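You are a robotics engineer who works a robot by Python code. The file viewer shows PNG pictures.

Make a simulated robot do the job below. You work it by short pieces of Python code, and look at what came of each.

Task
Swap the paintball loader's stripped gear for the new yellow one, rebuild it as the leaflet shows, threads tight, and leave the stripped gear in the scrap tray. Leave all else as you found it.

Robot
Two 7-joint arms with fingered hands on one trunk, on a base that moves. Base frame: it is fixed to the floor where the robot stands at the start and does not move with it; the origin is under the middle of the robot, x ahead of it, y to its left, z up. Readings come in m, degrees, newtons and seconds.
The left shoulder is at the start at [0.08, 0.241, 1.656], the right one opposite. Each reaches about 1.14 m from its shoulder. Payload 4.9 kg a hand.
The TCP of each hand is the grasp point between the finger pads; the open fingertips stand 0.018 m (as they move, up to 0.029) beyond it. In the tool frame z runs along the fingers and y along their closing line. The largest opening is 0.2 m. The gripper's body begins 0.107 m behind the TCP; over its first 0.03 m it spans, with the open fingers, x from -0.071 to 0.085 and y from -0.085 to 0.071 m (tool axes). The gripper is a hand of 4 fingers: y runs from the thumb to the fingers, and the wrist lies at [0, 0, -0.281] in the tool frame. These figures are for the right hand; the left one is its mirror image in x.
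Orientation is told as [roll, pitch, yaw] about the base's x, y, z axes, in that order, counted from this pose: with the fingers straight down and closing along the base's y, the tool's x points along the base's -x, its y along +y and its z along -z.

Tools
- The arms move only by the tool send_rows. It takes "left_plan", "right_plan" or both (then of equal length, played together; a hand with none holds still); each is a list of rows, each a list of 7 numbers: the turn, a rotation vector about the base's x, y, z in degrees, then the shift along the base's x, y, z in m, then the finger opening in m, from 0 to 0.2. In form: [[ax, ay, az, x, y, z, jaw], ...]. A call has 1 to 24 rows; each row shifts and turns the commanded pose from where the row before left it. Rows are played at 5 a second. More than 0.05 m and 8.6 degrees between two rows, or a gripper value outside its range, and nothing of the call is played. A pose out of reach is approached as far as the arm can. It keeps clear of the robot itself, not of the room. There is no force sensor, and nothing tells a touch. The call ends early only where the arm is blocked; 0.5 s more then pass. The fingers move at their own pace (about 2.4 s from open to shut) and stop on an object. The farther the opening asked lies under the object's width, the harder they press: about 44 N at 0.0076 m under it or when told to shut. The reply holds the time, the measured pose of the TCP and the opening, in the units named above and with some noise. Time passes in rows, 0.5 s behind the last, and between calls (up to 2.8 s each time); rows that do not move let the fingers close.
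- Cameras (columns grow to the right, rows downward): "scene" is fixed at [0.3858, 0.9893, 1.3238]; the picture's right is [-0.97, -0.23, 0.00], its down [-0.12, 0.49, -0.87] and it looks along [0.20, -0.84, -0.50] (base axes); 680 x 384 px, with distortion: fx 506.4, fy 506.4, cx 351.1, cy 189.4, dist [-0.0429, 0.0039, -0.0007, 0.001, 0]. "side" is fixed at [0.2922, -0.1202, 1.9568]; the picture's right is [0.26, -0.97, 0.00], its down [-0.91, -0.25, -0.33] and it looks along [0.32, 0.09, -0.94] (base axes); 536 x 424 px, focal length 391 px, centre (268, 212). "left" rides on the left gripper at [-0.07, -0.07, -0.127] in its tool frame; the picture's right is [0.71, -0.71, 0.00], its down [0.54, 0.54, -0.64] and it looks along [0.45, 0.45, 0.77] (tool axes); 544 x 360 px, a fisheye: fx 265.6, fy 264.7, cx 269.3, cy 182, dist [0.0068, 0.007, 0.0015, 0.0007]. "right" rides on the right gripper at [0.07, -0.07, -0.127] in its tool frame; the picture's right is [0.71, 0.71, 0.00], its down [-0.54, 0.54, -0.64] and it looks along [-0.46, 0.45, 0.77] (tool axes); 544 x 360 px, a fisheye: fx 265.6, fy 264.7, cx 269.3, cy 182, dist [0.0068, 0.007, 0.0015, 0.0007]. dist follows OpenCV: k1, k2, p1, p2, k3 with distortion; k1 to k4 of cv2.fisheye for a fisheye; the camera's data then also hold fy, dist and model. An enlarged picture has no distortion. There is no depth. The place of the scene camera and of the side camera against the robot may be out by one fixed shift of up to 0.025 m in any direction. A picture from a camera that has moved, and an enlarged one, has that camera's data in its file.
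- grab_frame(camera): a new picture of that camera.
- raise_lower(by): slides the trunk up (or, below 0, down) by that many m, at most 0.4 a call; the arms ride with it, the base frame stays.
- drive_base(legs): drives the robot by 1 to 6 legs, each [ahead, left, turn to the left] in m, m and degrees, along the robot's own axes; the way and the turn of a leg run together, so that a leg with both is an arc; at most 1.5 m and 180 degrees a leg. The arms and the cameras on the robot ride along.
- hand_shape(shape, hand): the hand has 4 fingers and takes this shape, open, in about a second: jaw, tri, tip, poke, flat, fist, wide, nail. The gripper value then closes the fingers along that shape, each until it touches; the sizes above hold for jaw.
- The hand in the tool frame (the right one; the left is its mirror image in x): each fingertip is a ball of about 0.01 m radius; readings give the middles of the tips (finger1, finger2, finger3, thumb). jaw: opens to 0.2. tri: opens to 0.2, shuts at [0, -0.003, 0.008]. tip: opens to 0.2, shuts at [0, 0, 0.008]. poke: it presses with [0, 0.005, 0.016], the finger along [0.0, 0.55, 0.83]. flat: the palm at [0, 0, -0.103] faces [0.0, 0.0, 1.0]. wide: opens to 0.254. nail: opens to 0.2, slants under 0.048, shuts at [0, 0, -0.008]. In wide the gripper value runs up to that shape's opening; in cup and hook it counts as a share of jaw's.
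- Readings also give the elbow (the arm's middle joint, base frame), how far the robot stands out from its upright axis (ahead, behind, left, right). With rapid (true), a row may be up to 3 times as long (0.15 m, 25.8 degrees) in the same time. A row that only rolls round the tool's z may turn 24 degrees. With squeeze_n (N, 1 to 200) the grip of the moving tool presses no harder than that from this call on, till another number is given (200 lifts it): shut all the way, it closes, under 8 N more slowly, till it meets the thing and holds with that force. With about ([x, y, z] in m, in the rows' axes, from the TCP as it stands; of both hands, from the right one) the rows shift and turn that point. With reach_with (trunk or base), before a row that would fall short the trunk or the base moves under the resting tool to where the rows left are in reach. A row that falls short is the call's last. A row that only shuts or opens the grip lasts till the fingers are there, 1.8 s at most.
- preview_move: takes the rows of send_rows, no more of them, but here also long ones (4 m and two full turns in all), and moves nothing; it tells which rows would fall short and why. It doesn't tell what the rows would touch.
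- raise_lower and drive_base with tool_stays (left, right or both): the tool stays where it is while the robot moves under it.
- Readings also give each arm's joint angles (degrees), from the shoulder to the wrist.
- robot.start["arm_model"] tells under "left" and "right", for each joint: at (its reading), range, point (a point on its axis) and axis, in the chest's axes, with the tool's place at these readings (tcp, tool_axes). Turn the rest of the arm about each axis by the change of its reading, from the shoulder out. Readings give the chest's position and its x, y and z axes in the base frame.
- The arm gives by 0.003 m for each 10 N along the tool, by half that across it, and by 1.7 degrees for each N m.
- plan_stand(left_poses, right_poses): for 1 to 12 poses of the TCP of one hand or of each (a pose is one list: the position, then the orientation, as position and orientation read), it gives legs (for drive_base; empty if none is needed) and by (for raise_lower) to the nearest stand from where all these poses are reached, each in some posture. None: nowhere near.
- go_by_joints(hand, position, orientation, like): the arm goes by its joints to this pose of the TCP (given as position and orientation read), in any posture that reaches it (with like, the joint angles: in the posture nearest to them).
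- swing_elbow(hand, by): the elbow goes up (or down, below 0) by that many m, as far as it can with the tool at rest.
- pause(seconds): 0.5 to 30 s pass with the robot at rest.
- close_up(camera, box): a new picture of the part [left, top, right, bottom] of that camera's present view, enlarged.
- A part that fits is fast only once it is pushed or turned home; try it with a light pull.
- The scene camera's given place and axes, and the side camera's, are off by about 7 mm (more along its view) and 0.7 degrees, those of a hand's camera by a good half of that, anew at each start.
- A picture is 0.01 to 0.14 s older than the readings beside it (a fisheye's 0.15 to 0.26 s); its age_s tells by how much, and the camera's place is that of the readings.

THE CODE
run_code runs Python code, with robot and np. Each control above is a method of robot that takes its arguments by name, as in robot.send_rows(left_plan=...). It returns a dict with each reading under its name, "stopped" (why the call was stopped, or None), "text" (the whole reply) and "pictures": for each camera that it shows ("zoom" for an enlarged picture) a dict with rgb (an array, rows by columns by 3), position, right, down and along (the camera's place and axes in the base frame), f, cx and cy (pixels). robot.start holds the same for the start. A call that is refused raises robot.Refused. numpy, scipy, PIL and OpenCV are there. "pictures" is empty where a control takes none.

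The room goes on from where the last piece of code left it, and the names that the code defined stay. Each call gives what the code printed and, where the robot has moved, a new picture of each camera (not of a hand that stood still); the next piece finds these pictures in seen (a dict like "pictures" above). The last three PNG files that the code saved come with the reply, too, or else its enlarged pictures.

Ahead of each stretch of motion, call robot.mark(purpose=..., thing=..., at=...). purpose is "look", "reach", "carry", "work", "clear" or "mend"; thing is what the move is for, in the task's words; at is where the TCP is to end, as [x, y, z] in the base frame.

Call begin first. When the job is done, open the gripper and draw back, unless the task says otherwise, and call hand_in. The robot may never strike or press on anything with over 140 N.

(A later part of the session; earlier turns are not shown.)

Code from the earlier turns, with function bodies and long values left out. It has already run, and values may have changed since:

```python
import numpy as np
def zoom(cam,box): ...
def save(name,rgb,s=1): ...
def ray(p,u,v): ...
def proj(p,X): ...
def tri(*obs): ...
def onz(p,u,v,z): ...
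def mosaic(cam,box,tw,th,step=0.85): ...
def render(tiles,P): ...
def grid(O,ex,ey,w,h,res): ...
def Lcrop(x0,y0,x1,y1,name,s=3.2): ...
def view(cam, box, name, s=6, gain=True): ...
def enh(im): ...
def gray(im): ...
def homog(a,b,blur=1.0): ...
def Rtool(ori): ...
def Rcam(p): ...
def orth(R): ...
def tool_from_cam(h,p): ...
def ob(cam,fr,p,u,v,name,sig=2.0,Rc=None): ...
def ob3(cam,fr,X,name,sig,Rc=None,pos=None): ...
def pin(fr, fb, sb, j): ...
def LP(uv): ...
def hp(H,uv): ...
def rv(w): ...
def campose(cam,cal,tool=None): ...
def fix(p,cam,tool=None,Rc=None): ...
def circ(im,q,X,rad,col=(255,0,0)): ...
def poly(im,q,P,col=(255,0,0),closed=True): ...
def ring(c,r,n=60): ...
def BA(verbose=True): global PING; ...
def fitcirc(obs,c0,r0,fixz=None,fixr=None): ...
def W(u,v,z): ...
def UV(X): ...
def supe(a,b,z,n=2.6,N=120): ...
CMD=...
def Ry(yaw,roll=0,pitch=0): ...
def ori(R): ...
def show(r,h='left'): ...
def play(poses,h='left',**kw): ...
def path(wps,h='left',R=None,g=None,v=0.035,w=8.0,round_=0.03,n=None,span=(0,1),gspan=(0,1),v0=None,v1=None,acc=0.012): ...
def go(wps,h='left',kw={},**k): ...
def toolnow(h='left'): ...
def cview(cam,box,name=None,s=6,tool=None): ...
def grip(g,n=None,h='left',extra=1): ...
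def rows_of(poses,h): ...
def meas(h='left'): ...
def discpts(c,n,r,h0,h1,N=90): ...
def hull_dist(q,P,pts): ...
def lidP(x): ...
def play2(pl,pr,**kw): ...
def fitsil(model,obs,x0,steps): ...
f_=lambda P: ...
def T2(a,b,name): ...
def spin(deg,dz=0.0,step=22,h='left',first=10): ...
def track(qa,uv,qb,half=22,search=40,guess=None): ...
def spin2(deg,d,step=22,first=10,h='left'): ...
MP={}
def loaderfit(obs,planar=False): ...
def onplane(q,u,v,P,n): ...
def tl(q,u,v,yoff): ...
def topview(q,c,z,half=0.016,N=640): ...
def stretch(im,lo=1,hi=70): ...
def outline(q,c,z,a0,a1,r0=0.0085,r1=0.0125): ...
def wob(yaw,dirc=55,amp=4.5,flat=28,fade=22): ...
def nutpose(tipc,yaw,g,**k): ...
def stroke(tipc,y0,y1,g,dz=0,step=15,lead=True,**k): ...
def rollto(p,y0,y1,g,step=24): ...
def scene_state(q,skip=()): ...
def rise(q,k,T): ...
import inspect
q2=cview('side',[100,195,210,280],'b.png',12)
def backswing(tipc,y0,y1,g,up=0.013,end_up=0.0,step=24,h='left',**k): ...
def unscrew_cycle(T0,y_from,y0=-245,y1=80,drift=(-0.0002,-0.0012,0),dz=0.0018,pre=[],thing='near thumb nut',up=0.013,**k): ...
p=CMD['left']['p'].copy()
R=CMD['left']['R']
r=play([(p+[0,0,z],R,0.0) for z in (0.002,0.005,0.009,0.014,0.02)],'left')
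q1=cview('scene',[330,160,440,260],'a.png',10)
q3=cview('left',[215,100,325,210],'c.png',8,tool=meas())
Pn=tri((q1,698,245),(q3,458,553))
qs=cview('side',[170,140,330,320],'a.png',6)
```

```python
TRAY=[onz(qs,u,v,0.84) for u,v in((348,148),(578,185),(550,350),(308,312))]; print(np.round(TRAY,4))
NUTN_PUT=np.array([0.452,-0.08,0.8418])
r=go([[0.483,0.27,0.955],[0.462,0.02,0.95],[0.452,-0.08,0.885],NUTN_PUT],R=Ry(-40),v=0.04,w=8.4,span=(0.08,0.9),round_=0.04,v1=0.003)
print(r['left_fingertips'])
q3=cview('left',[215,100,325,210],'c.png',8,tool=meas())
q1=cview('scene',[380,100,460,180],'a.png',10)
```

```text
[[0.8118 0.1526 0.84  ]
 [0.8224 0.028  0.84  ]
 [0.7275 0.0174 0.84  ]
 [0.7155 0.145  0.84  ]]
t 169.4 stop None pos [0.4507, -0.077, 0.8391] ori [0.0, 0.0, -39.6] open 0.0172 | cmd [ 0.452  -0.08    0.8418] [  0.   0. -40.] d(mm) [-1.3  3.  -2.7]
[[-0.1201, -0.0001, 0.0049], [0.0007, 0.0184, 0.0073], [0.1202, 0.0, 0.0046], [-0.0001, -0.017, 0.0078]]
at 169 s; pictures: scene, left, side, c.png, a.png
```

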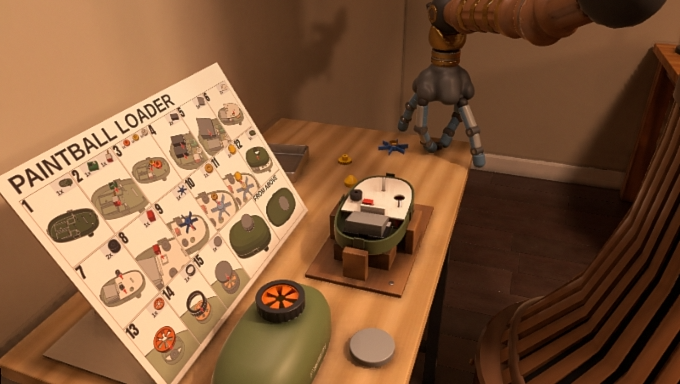

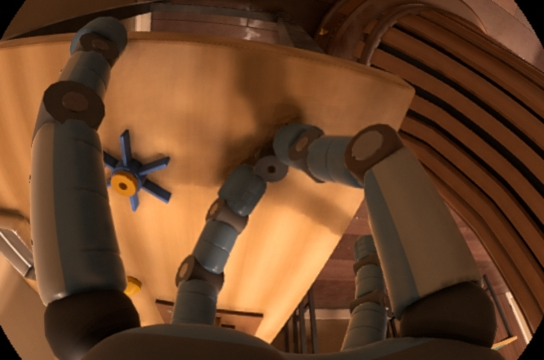

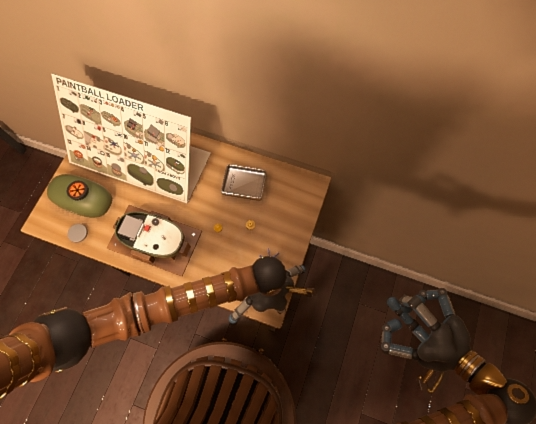

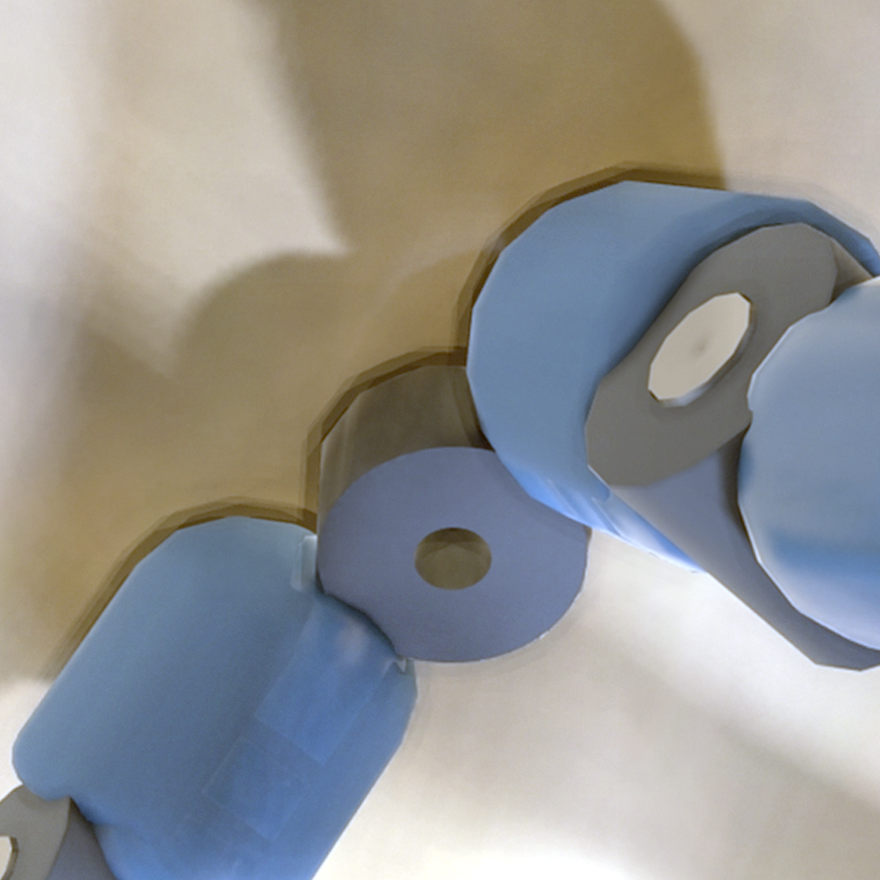

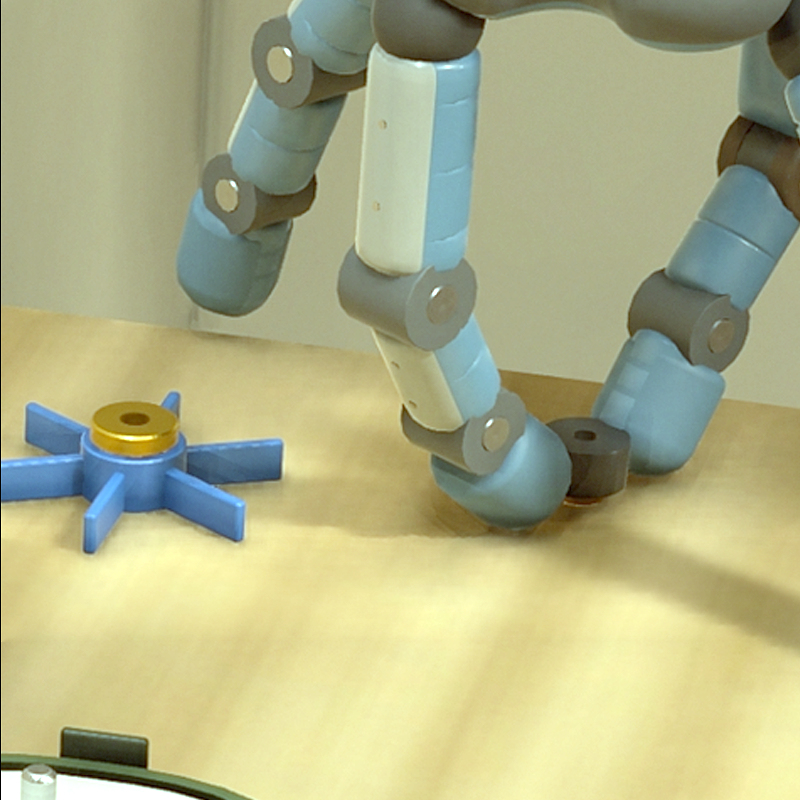

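```python
qa=cview('scene',[190,40,320,250],'a.png',5)
qb=cview('side',[130,100,230,220],'b.png',8)
q1=cview('scene',[330,160,440,260],'c.png',10)
TL_,x=scene_state(q1); print(TL_(MP['nutF']))
```

```text
['nutF', 'plateF', 'plateN', 'rampA', 'rampB', 'rampC', 'ribF', 'ribN']
shift mm [-0.3 -1.5  0. ] rot deg [ 0.    0.   -0.13] rms mm 0.09
[0.5551 0.2864 0.9038]
at 169 s; pictures: a.png, b.png, c.png
```

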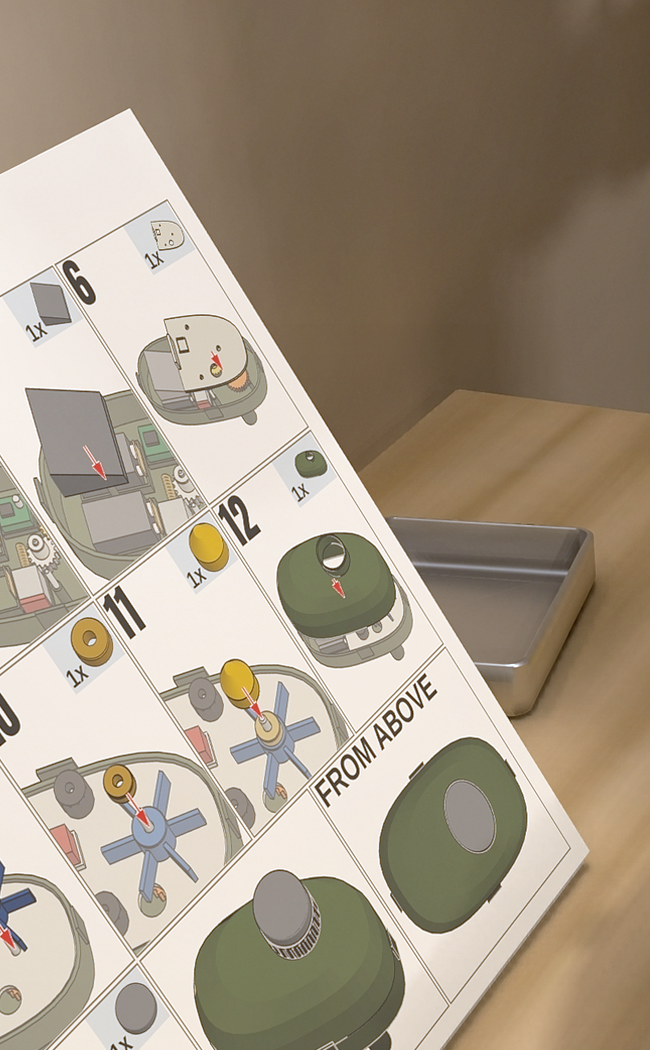

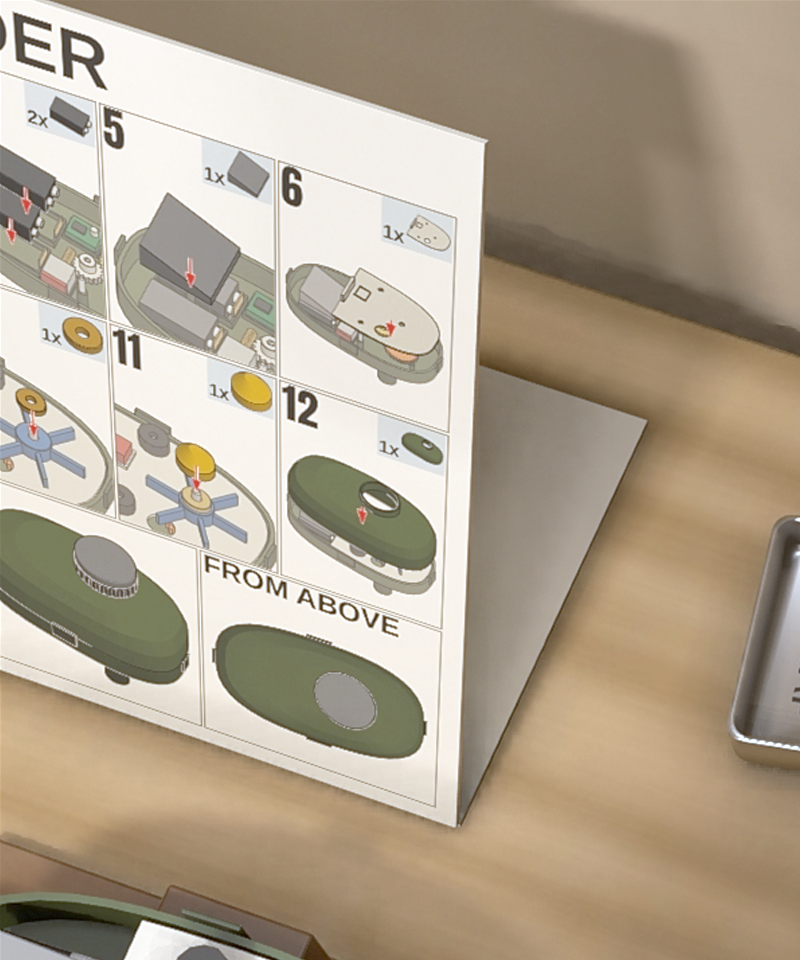

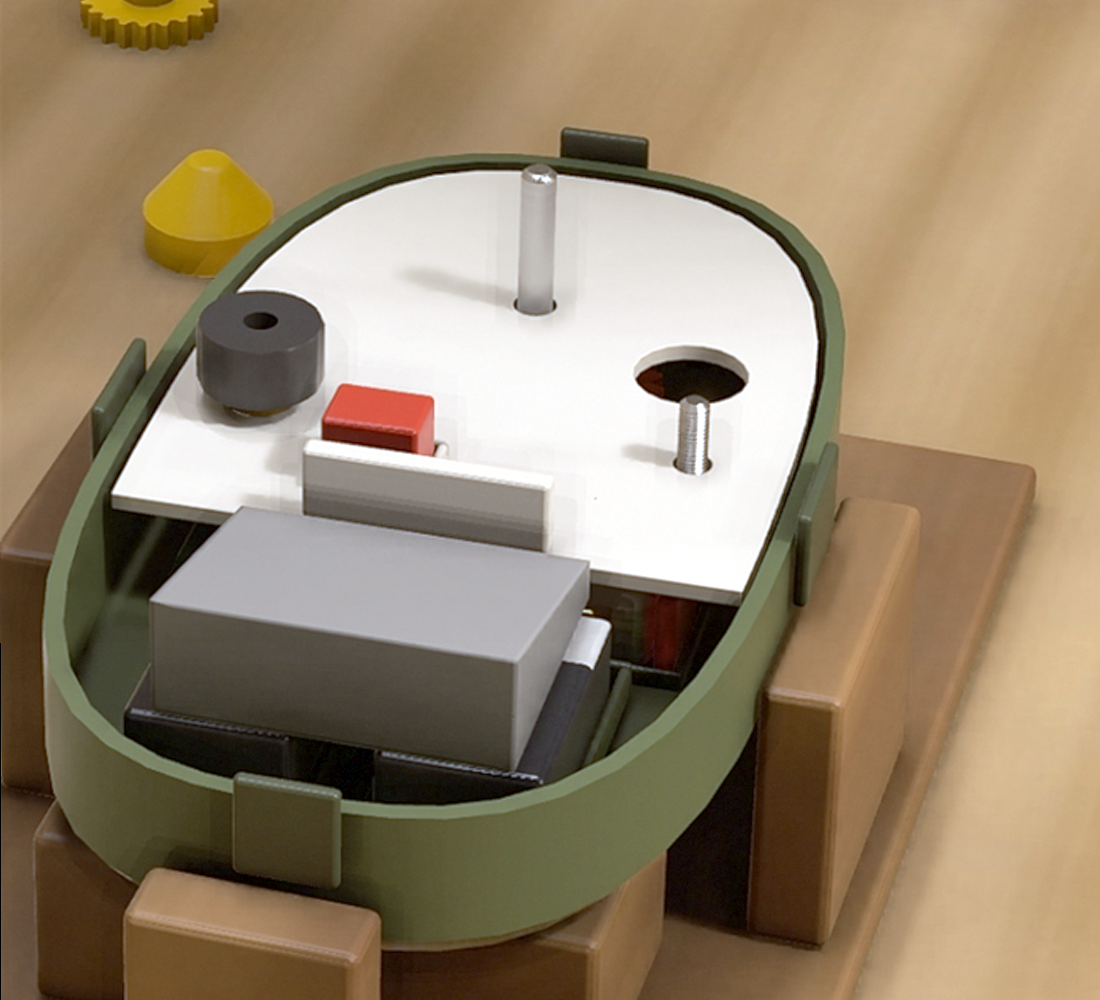

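```python
LT=tri((qa,130,109),(qb,484,141)); LB=tri((qa,589,851),(qb,456,826)); print(LT,LB)
LB2=onz(qb,0,672,LB[0][2]); print(LB2)
nL=np.cross(LT[0]-LB[0],LB2-LB[0]); nL/=np.linalg.norm(nL); nL*=np.sign(nL[2]); print(nL)
def dleaf(P): return float((np.array(P)-LB[0])@nL)
NF=TL_(MP['nutF'])
def wobF(y): return float(np.interp(y,[-95,-45,-5,10],[-4,-4,3,3]))
def poseF(tipc,y,g):
    R=Ry(y)@rv(np.array([0,np.radians(wobF(y)),0])); return (np.array(tipc)-R@np.array([0,0,0.008]),R,g)
for y in (-88,-74,-55,-40,-25,-15,-5,5):
    p,R,g=poseF([NF[0],NF[1],0.9035],y,0)
    out=[]
    for s in ([0.146,0,-0.013],[0.116,0,0.006],[-0.146,0,-0.013],[-0.116,0,0.006]):
        P=p+R@np.array(s); out.append((P.round(3).tolist(),round(dleaf(P)-0.01,4)))
    print(y,out)
```

```text
(array([0.8054, 0.2284, 1.0856]), [0.0006, 0.0006]) (array([0.6562, 0.2409, 0.826 ]), [0.0003, 0.0003])
[0.6719 0.4384 0.826 ]
[-0.8635  0.0689  0.4996]
-88 [([0.55, 0.433, 0.914], 0.1391), ([0.551, 0.402, 0.897], 0.1276), ([0.56, 0.142, 0.935], 0.1205), ([0.559, 0.171, 0.914], 0.1128)]
-74 [([0.515, 0.428, 0.914], 0.1693), ([0.523, 0.398, 0.897], 0.1514), ([0.595, 0.148, 0.935], 0.0909), ([0.587, 0.175, 0.914], 0.0891)]
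-55 [([0.471, 0.407, 0.914], 0.2057), ([0.489, 0.381, 0.897], 0.1801), ([0.638, 0.168, 0.935], 0.0552), ([0.621, 0.192, 0.914], 0.0605)]
-40 [([0.442, 0.381, 0.917], 0.2294), ([0.466, 0.361, 0.899], 0.1989), ([0.666, 0.193, 0.932], 0.0316), ([0.644, 0.212, 0.912], 0.0417)]
-25 [([0.423, 0.348, 0.923], 0.2477), ([0.45, 0.335, 0.904], 0.2139), ([0.687, 0.225, 0.926], 0.012), ([0.66, 0.237, 0.907], 0.0266)]
-15 [([0.415, 0.324, 0.928], 0.2552), ([0.443, 0.316, 0.908], 0.2202), ([0.696, 0.249, 0.921], 0.0034), ([0.667, 0.256, 0.903], 0.0201)]
-5 [([0.411, 0.299, 0.932], 0.2588), ([0.44, 0.297, 0.912], 0.2235), ([0.701, 0.274, 0.917], -0.0014), ([0.671, 0.276, 0.899], 0.0167)]
5 [([0.411, 0.274, 0.932], 0.2571), ([0.44, 0.276, 0.912], 0.2221), ([0.701, 0.299, 0.917], 0.0004), ([0.671, 0.297, 0.899], 0.0181)]
at 169 s; pictures: none, as the robot has not moved
```

```python
def wobF(y): return float(np.interp(y,[-95,-45,-5,10],[4,4,-3,-3]))
robot.mark(purpose='clear',thing='near thumb nut',at=[0.452,-0.08,0.88])
r=play([(CMD['left']['p'],CMD['left']['R'],0.03)],'left')
pF,RF,_=poseF([NF[0]+0.0015,NF[1]-0.0025,0.9035+0.016],-86,0)
robot.mark(purpose='reach',thing='far thumb nut',at=[float(x) for x in pF])
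r=go([[0.452,-0.08,0.89],[0.475,0.0,0.955],[0.55,0.25,0.955],pF],R=RF,g=0.026,v=0.045,w=8,span=(0.15,0.85),gspan=(0.4,0.6),round_=0.04)
print(r['left_fingertips'],r['left_joint angles'])
q3=cview('left',[215,90,325,200],'c.png',8,tool=meas())
q1=cview('scene',[330,160,440,260],'a.png',10)
qs=cview('side',[170,140,330,320],'b.png',6)
```

```text
t 170.9 stop None pos [0.4506, -0.0768, 0.839] ori [0.0, 0.0, -39.6] open 0.0317 | cmd [ 0.452  -0.08    0.8418] [  0.   0. -40.] d(mm) [-1.4  3.2 -2.8]
t 174.6 stop None pos [0.5555, 0.2866, 0.9242] ori [-0.1, 4.1, -85.6] open 0.0254 | cmd [0.5566 0.2834 0.9275] [  0.   4. -86.] d(mm) [-1.1  3.2 -3.3]
[[-0.1431, 0.0006, -0.0112], [-0.0001, 0.023, 0.0078], [0.1454, 0.0008, -0.0132], [0.0004, -0.0228, 0.0083]] [68.1, 41.9, -109.3, 92.8, 36.9, -82.0, 43.2]
at 175 s; pictures: scene, left, side, c.png, a.png, b.png
```

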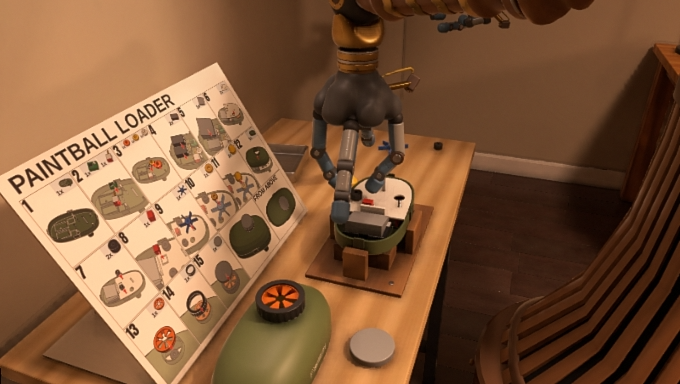

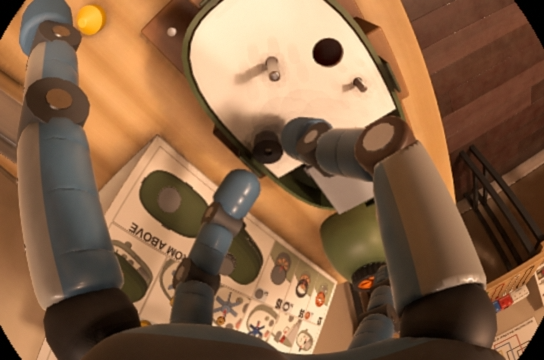

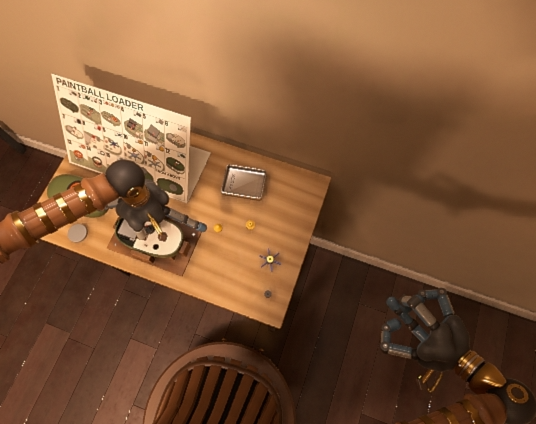

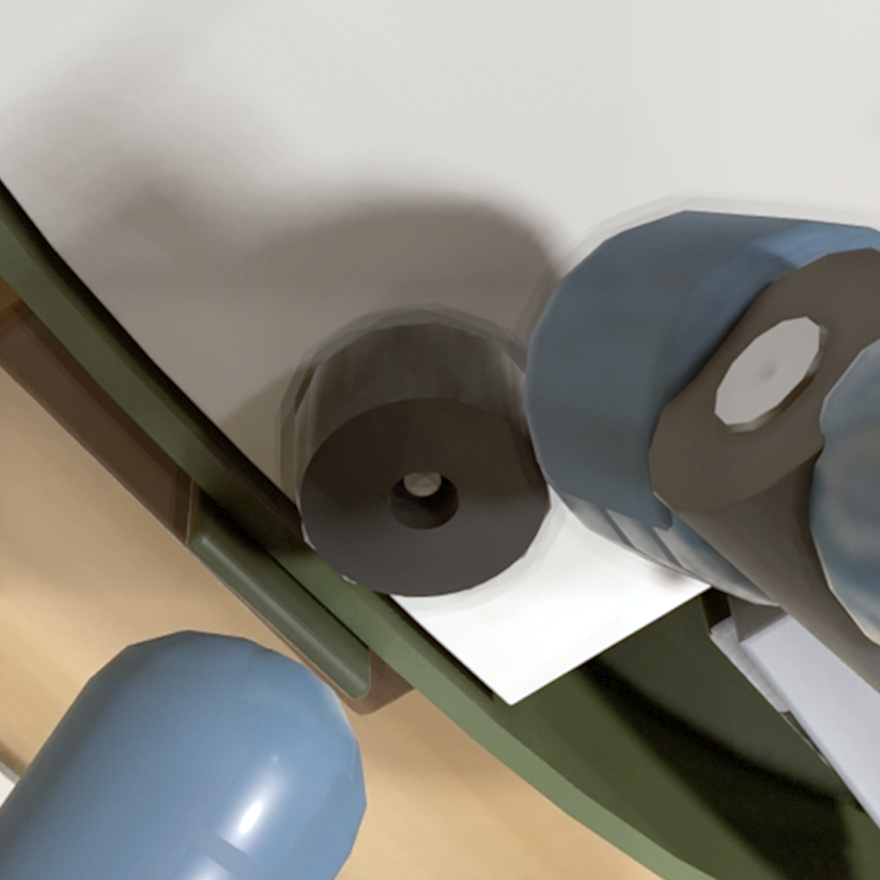

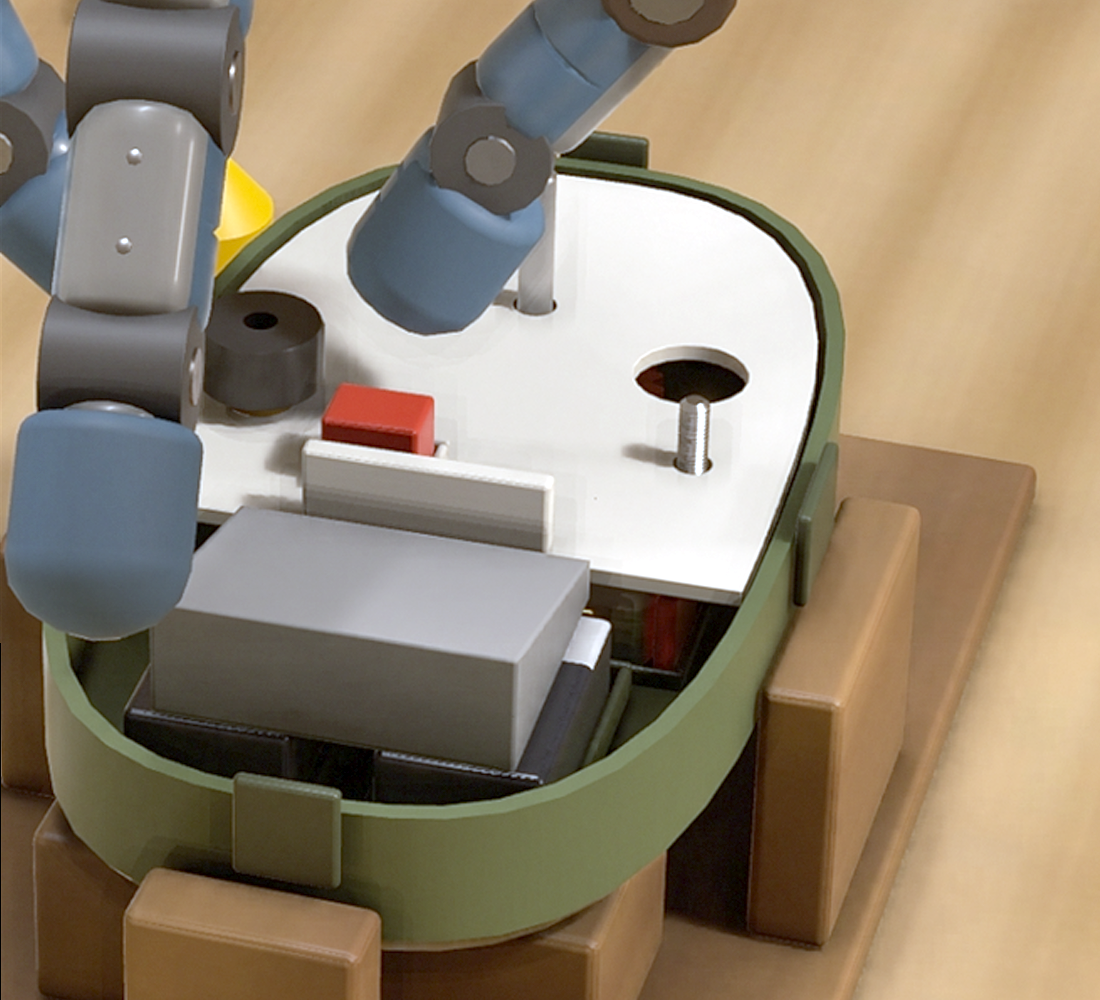

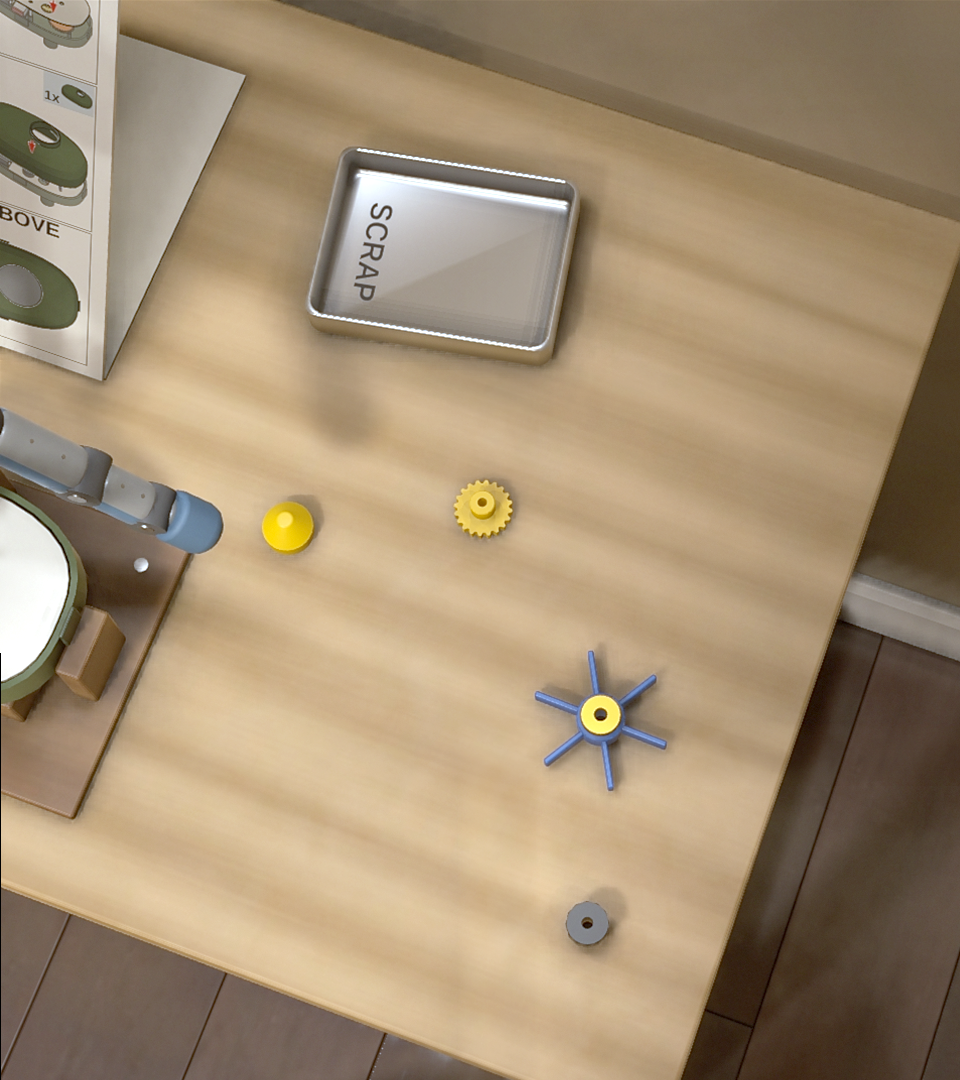

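```python
NUTN_T=onz(qs,587,922,0.8343); print('near nut on table',NUTN_T)
p,R=meas(); tc=p+R@[0,0,0.008]
print('tipc',tc, 'nut',onz(q3,425,497,0.9038), tri((q3,425,497),(q1,260,320)))
print(fitcirc([(q3,[(300,500),(425,398),(550,497),(425,597),(335,428),(335,568),(515,567),(510,425)])],[0.555,0.286,0.9038],0.0105,fixr=0.0105))
print(r['left_elbow'])
```

```text
near nut on table [ 0.4502 -0.0767  0.8343]
tipc [0.5554 0.2872 0.9162] nut [0.5556 0.2864 0.9038] (array([0.5555, 0.2864, 0.9038]), [0.0001, 0.0001])
(array([0.5591, 0.2911, 0.8965, 0.0105]), 0.00011)
[0.2242, 0.4943, 1.3134]
at 175 s; pictures: none, as the robot has not moved
```

```python
TF=np.array([0.5566,0.2832,0.9055])
r=play([poseF(TF+[0,0,z],-86,0.026) for z in (0.009,0.004,0.0012,0)],'left')
q3=cview('left',[215,100,355,210],'c.png',8,tool=meas())
q1=cview('scene',[330,160,440,260],'a.png',10)
p,R=meas(); print(p+R@[0,0,0.008])
```

```text
t 175.5 stop None pos [0.5558, 0.2852, 0.9134] ori [0.2, 3.9, -85.6] open 0.0263 | cmd [0.5566 0.2826 0.9135] [  0.   4. -86.] d(mm) [-0.8  2.6 -0.1]
[0.5558 0.2857 0.9054]
at 175 s; pictures: scene, left, side, c.png, a.png
```

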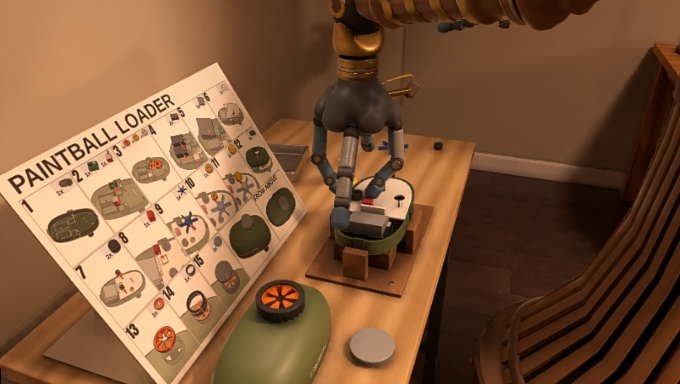

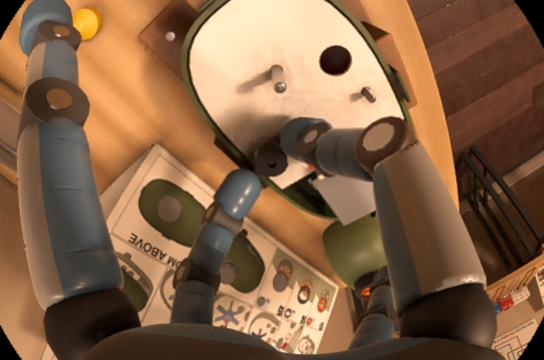

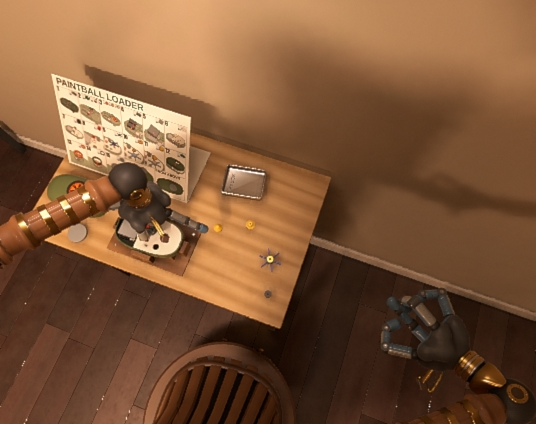

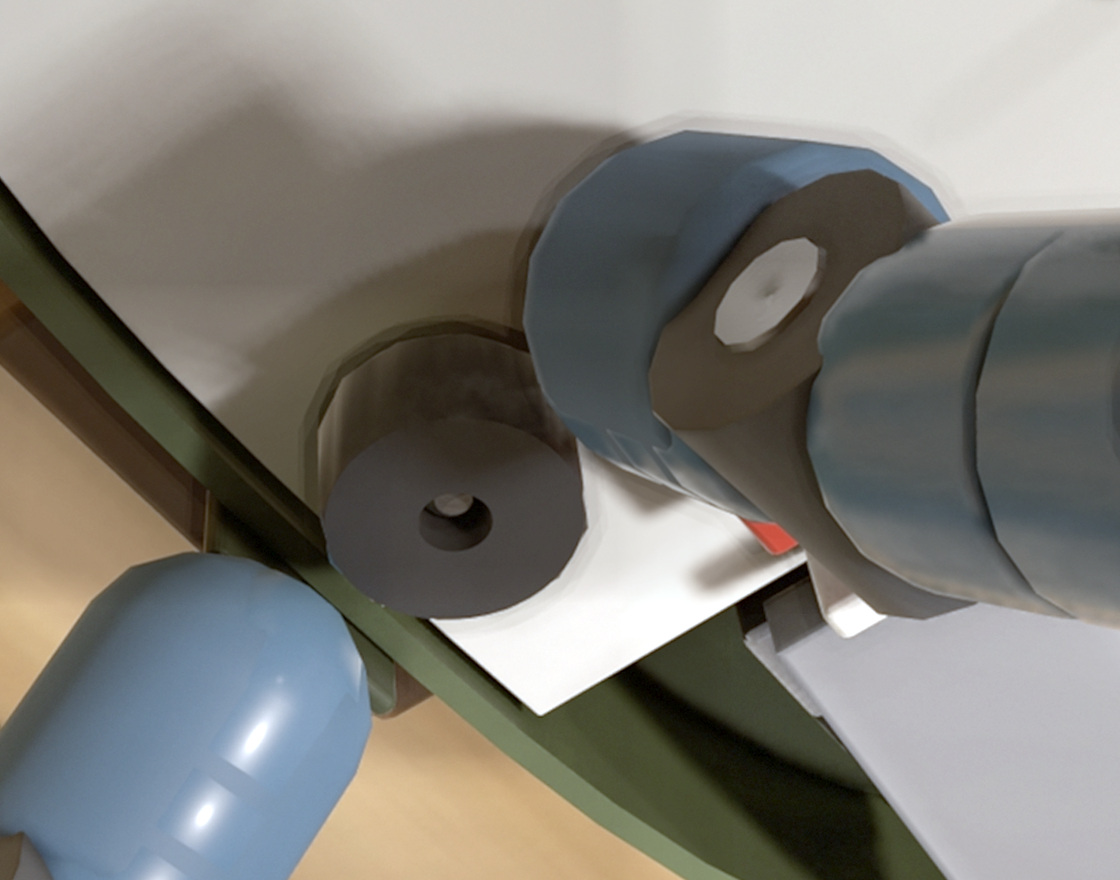

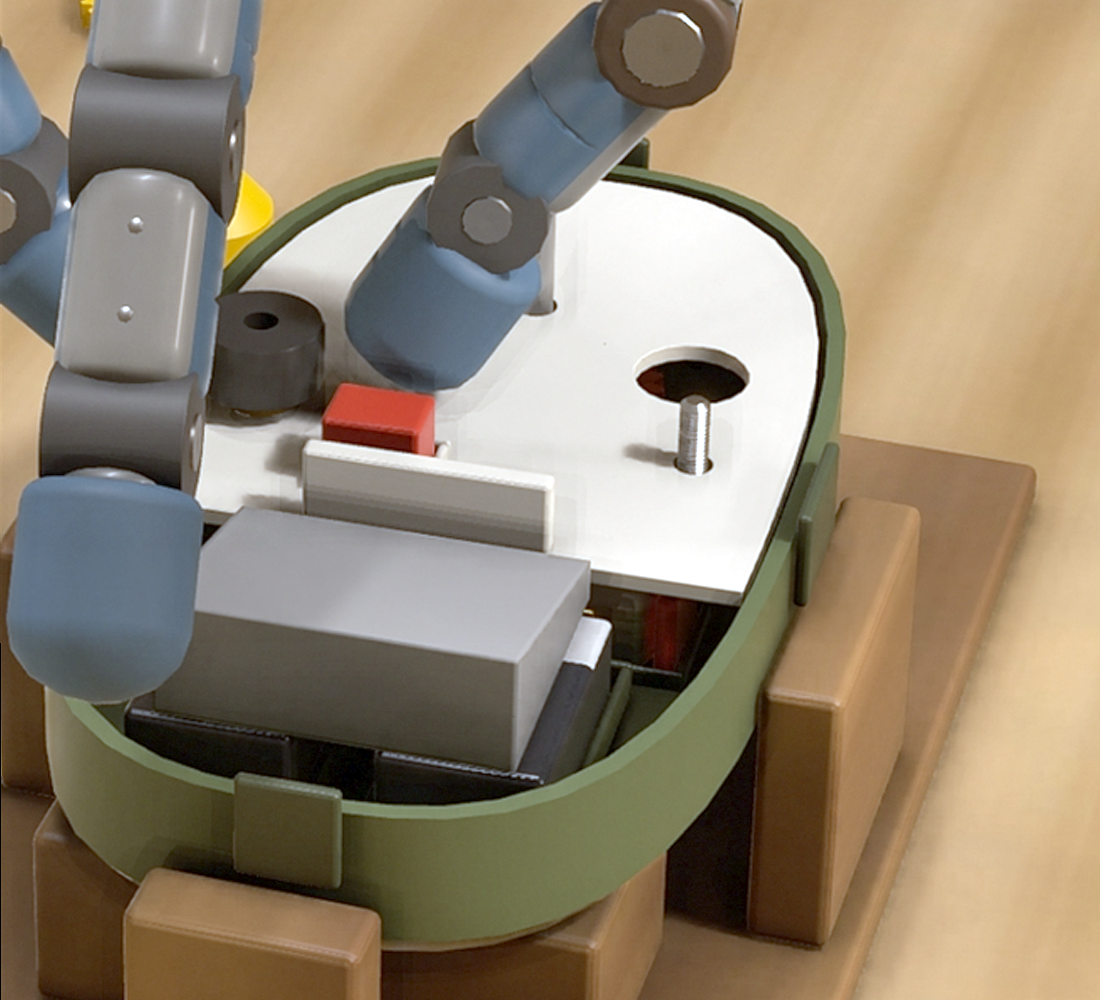

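```python
q1b=q1
robot.mark(purpose='work',thing='far thumb nut',at=[0.5555,0.2864,0.913])
TF=np.array([0.5564,0.2836,0.9050])
r=play([poseF(TF,-86,0.0)]*2,'left',squeeze_n=13); print(r['left_fingertips'])
qa=cview('left',[215,100,355,210],'b.png',8,tool=meas())
r=play([poseF(TF,y,0.0) for y in (-83,-77,-69,-61,-53,-45,-37,-29,-21,-13,-5,1)],'left',rapid=True); print(r['left_fingertips'])
q3=cview('left',[215,100,355,210],'c.png',8,tool=meas())
q1=cview('scene',[330,160,440,260],'a.png',10)
```

```text
t 177.0 stop None pos [0.5554, 0.2845, 0.9116] ori [0.0, 3.9, -85.6] open 0.018 | cmd [0.5564 0.283  0.913 ] [  0.   4. -86.] d(mm) [-1.   1.5 -1.4]
[[-0.1287, -0.0002, 0.0002], [-0.0015, 0.0168, 0.0072], [0.1294, -0.0001, -0.0003], [-0.0003, -0.0169, 0.0075]]
t 179.9 stop None pos [0.556, 0.287, 0.9122] ori [-0.2, -3.1, 1.4] open 0.0175 | cmd [0.556  0.2836 0.913 ] [-0. -3.  1.] d(mm) [ 0.   3.4 -0.8]
[[-0.1163, -0.0004, 0.0055], [-0.0005, 0.0174, 0.007], [0.1163, 0.0, 0.0055], [-0.0003, -0.0169, 0.0075]]
at 180 s; pictures: scene, left, side, b.png, c.png, a.png
```

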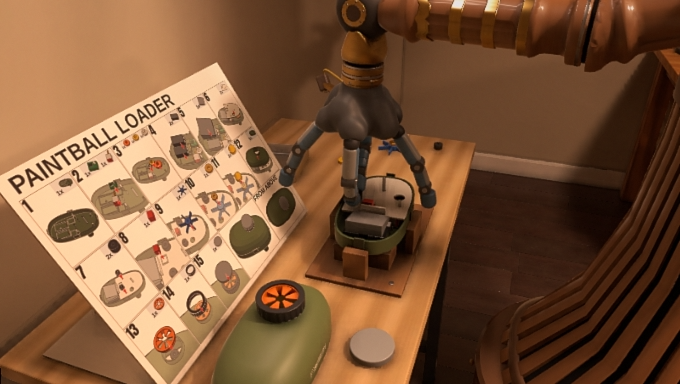

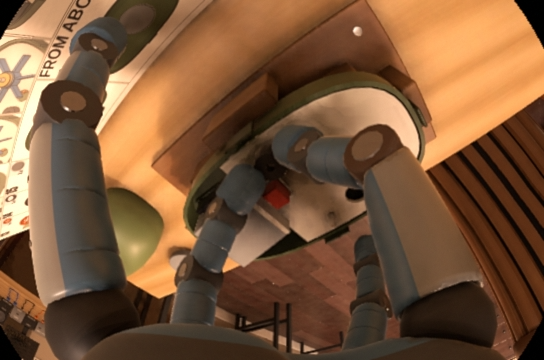

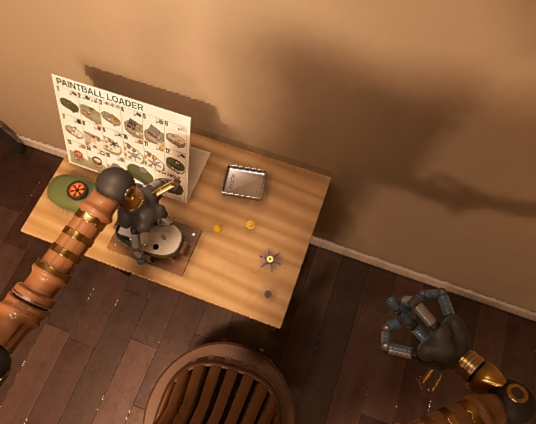

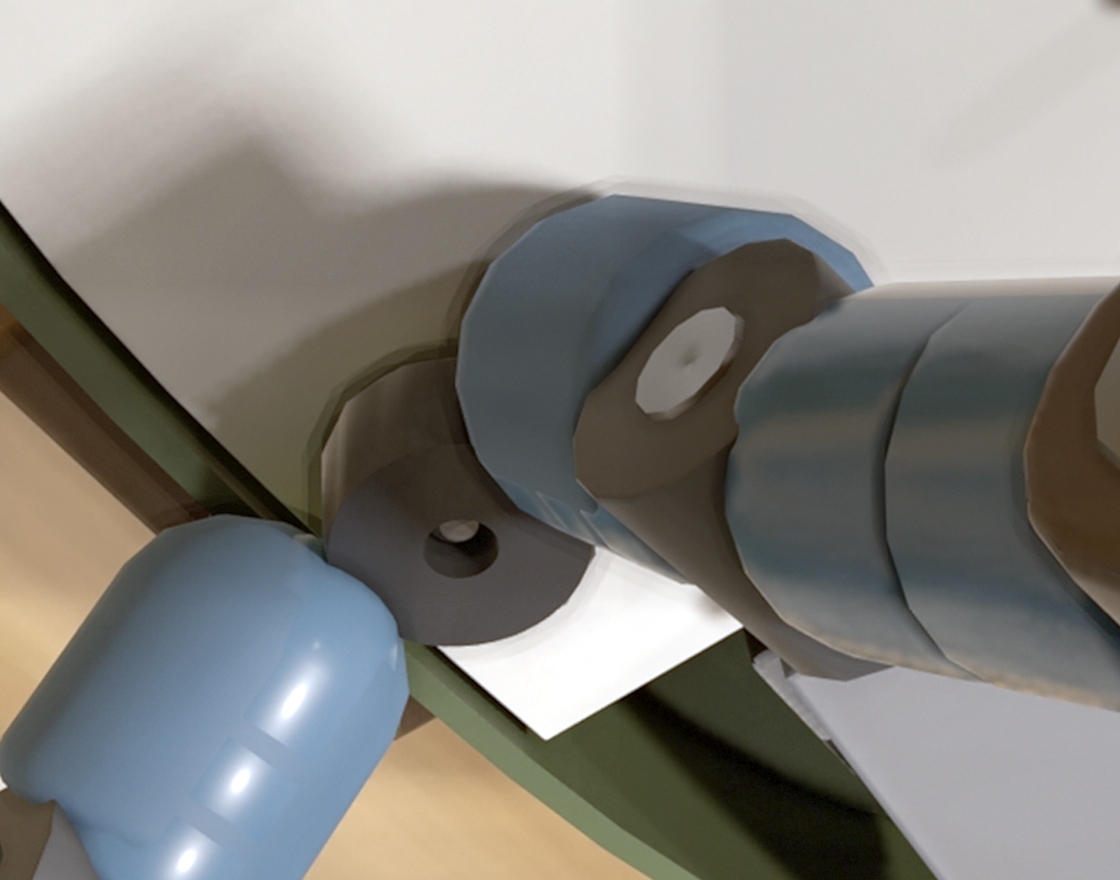

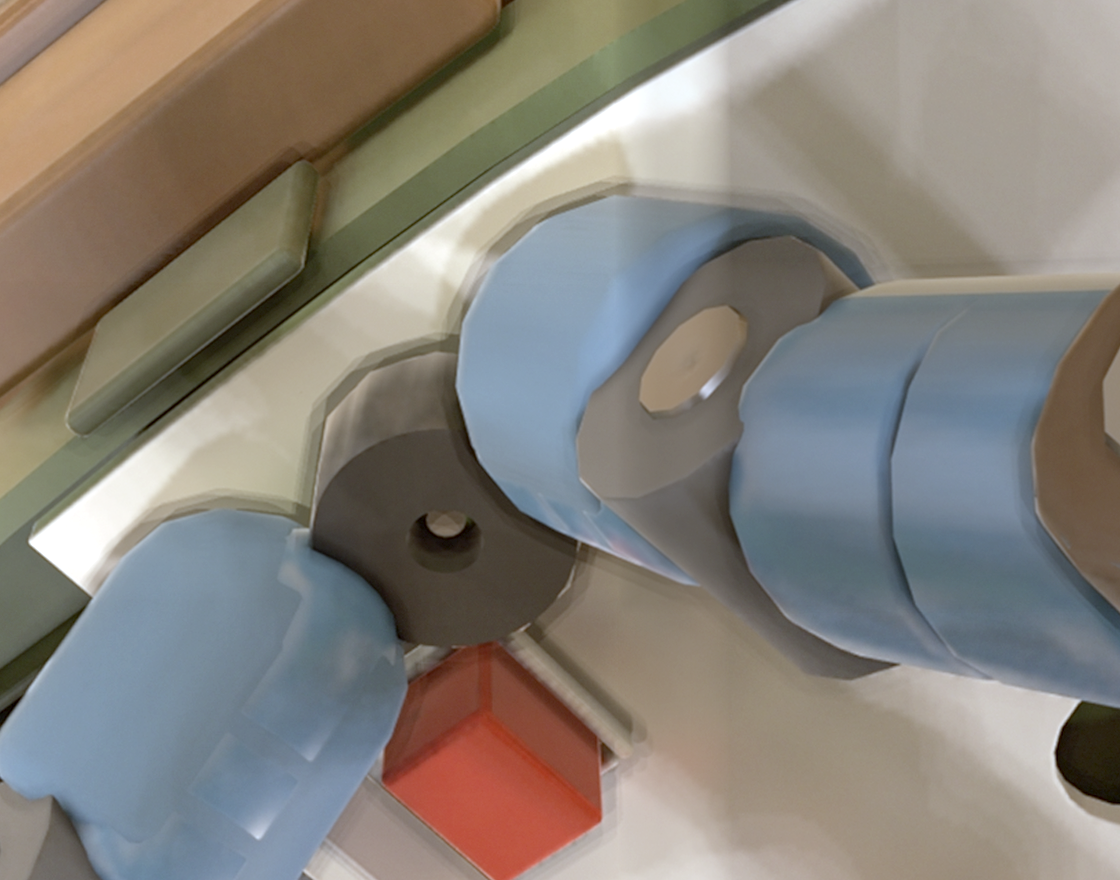

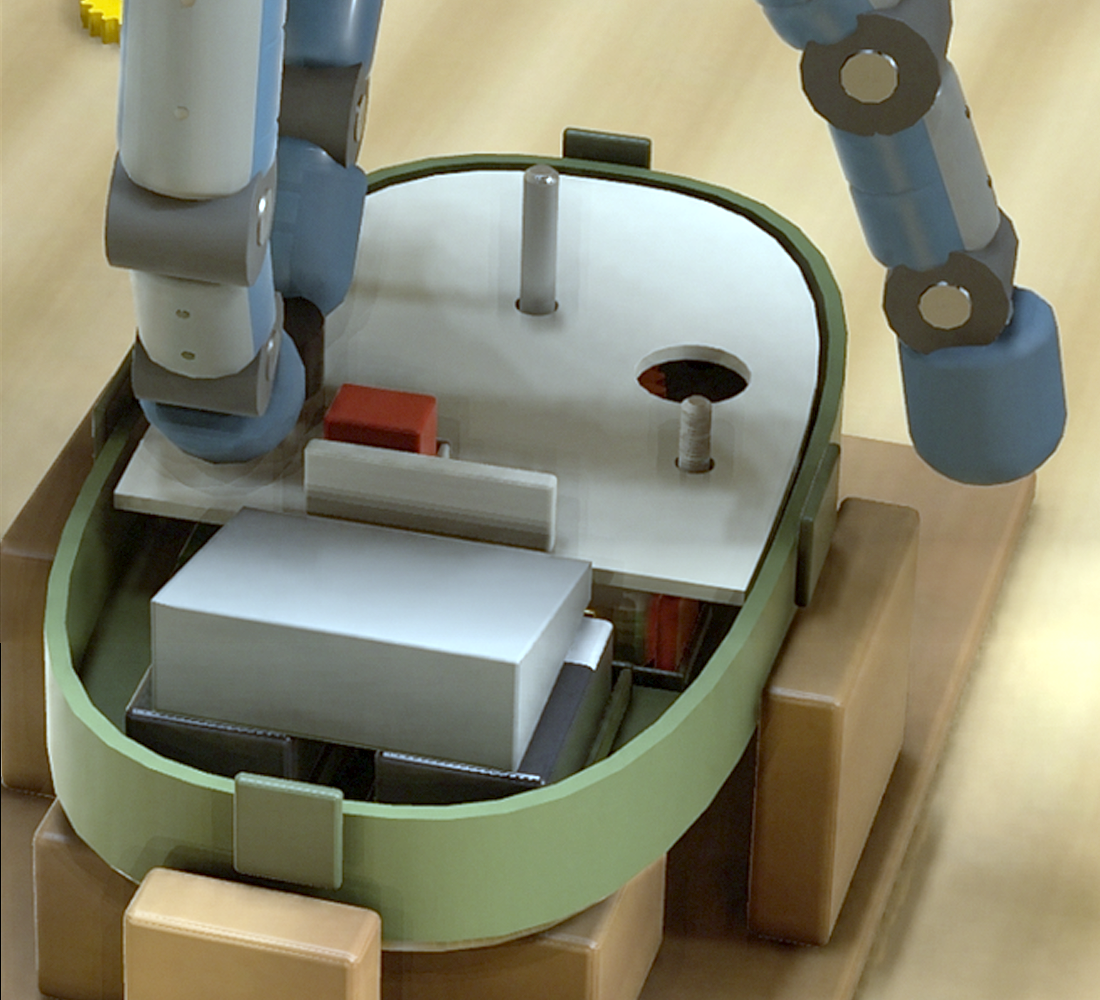

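```python
def back_rows(T,y_from,y_to,g=0.026,lift=0.0015):
    ys=np.linspace(y_from,y_to,5)[1:]
    return [(CMD_p(T,y_from)[0],CMD_p(T,y_from)[1],g)]+[poseF(T+[0,0,lift*f],y,g) for y,f in zip(ys,(1,1,1,0))]
def CMD_p(T,y): return poseF(T,y,0)
def fwd_rows(T,y0,y1,dz):
    fs=(0.08,0.3,0.55,0.8,1.0)
    return [poseF(T,y0,0.0)]+[poseF(T+[0,0,dz*f],y0+(y1-y0)*f,0.0) for f in fs]
def short_strokes(T,yn,n,y0=-87,y1=6,pitch=0.00018,lead=0.0,end_open=False,sq=8):
    """T: tip centre now, yn: yaw now; n strokes y0->y1"""
    T=np.array(T,float); cur=T.copy()
    for i in range(0,n,2):
        ps=[]
        for j in range(min(2,n-i)):
            b=back_rows(T,yn,y0); b[0]=(poseF(cur,yn,0)[0],b[0][1],b[0][2])
            ps+=b+fwd_rows(T,y0,y1,pitch+lead); cur=T+[0,0,pitch+lead]; T=T+[0,0,pitch]; yn=y1
        r=play(ps,'left',rapid=True,squeeze_n=sq); print(r['left_fingertips'][1],r['left_fingertips'][3])
        if r['stopped']: return T
    if end_open:
        b=back_rows(T,yn,y0); b[0]=(poseF(cur,yn,0)[0],b[0][1],b[0][2]); r=play(b,'left',rapid=True)
    return T
TF=short_strokes(TF,1,3,end_open=True)
q3=cview('left',[215,100,355,210],'c.png',8,tool=meas())
q1=cview('scene',[330,160,440,260],'a.png',10)
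def riseF(q):
    uv,sh,sc=track(q1b,(272,322),q,half=36,search=50); uv2,sh2,sc2=track(q1b,(693,462),q,half=30,search=50); uv3,sh3,sc3=track(q1b,(380,410),q,half=40,search=50)
    print('nut',np.round(np.array(uv)-(272,322),1),round(sc,2),'stud',np.round(np.array(uv2)-(693,462),1),round(sc2,2),'block',np.round(np.array(uv3)-(380,410),1),round(sc3,2),'(5.4 px per mm)')
riseF(q1)
```

```text
t 187.2 stop None pos [0.5561, 0.286, 0.9118] ori [-0.2, -2.9, 6.4] open 0.0182 | cmd [0.556  0.2836 0.9133] [ 0. -3.  6.] d(mm) [ 0.1  2.4 -1.5]
[-0.0006, 0.0187, 0.007] [-0.0003, -0.0169, 0.0075]
t 191.1 stop None pos [0.5557, 0.286, 0.9121] ori [0.0, -2.8, 6.2] open 0.0189 | cmd [0.556  0.2836 0.9135] [ 0. -3.  6.] d(mm) [-0.3  2.4 -1.4]
[-0.0006, 0.0187, 0.007] [0.0002, -0.0169, 0.0068]
t 193.2 stop None pos [0.5553, 0.2865, 0.911] ori [-0.2, 4.4, -87.3] open 0.0248 | cmd [0.5564 0.283  0.9135] [ -0.   4. -87.] d(mm) [-1.1  3.5 -2.5]
nut [ 0.6 -4.8] 0.9 stud [-1.1  0.5] 0.97 block [-2. -2.] 0.82 (5.4 px per mm)
at 193 s; pictures: scene, left, side, c.png, a.png
```

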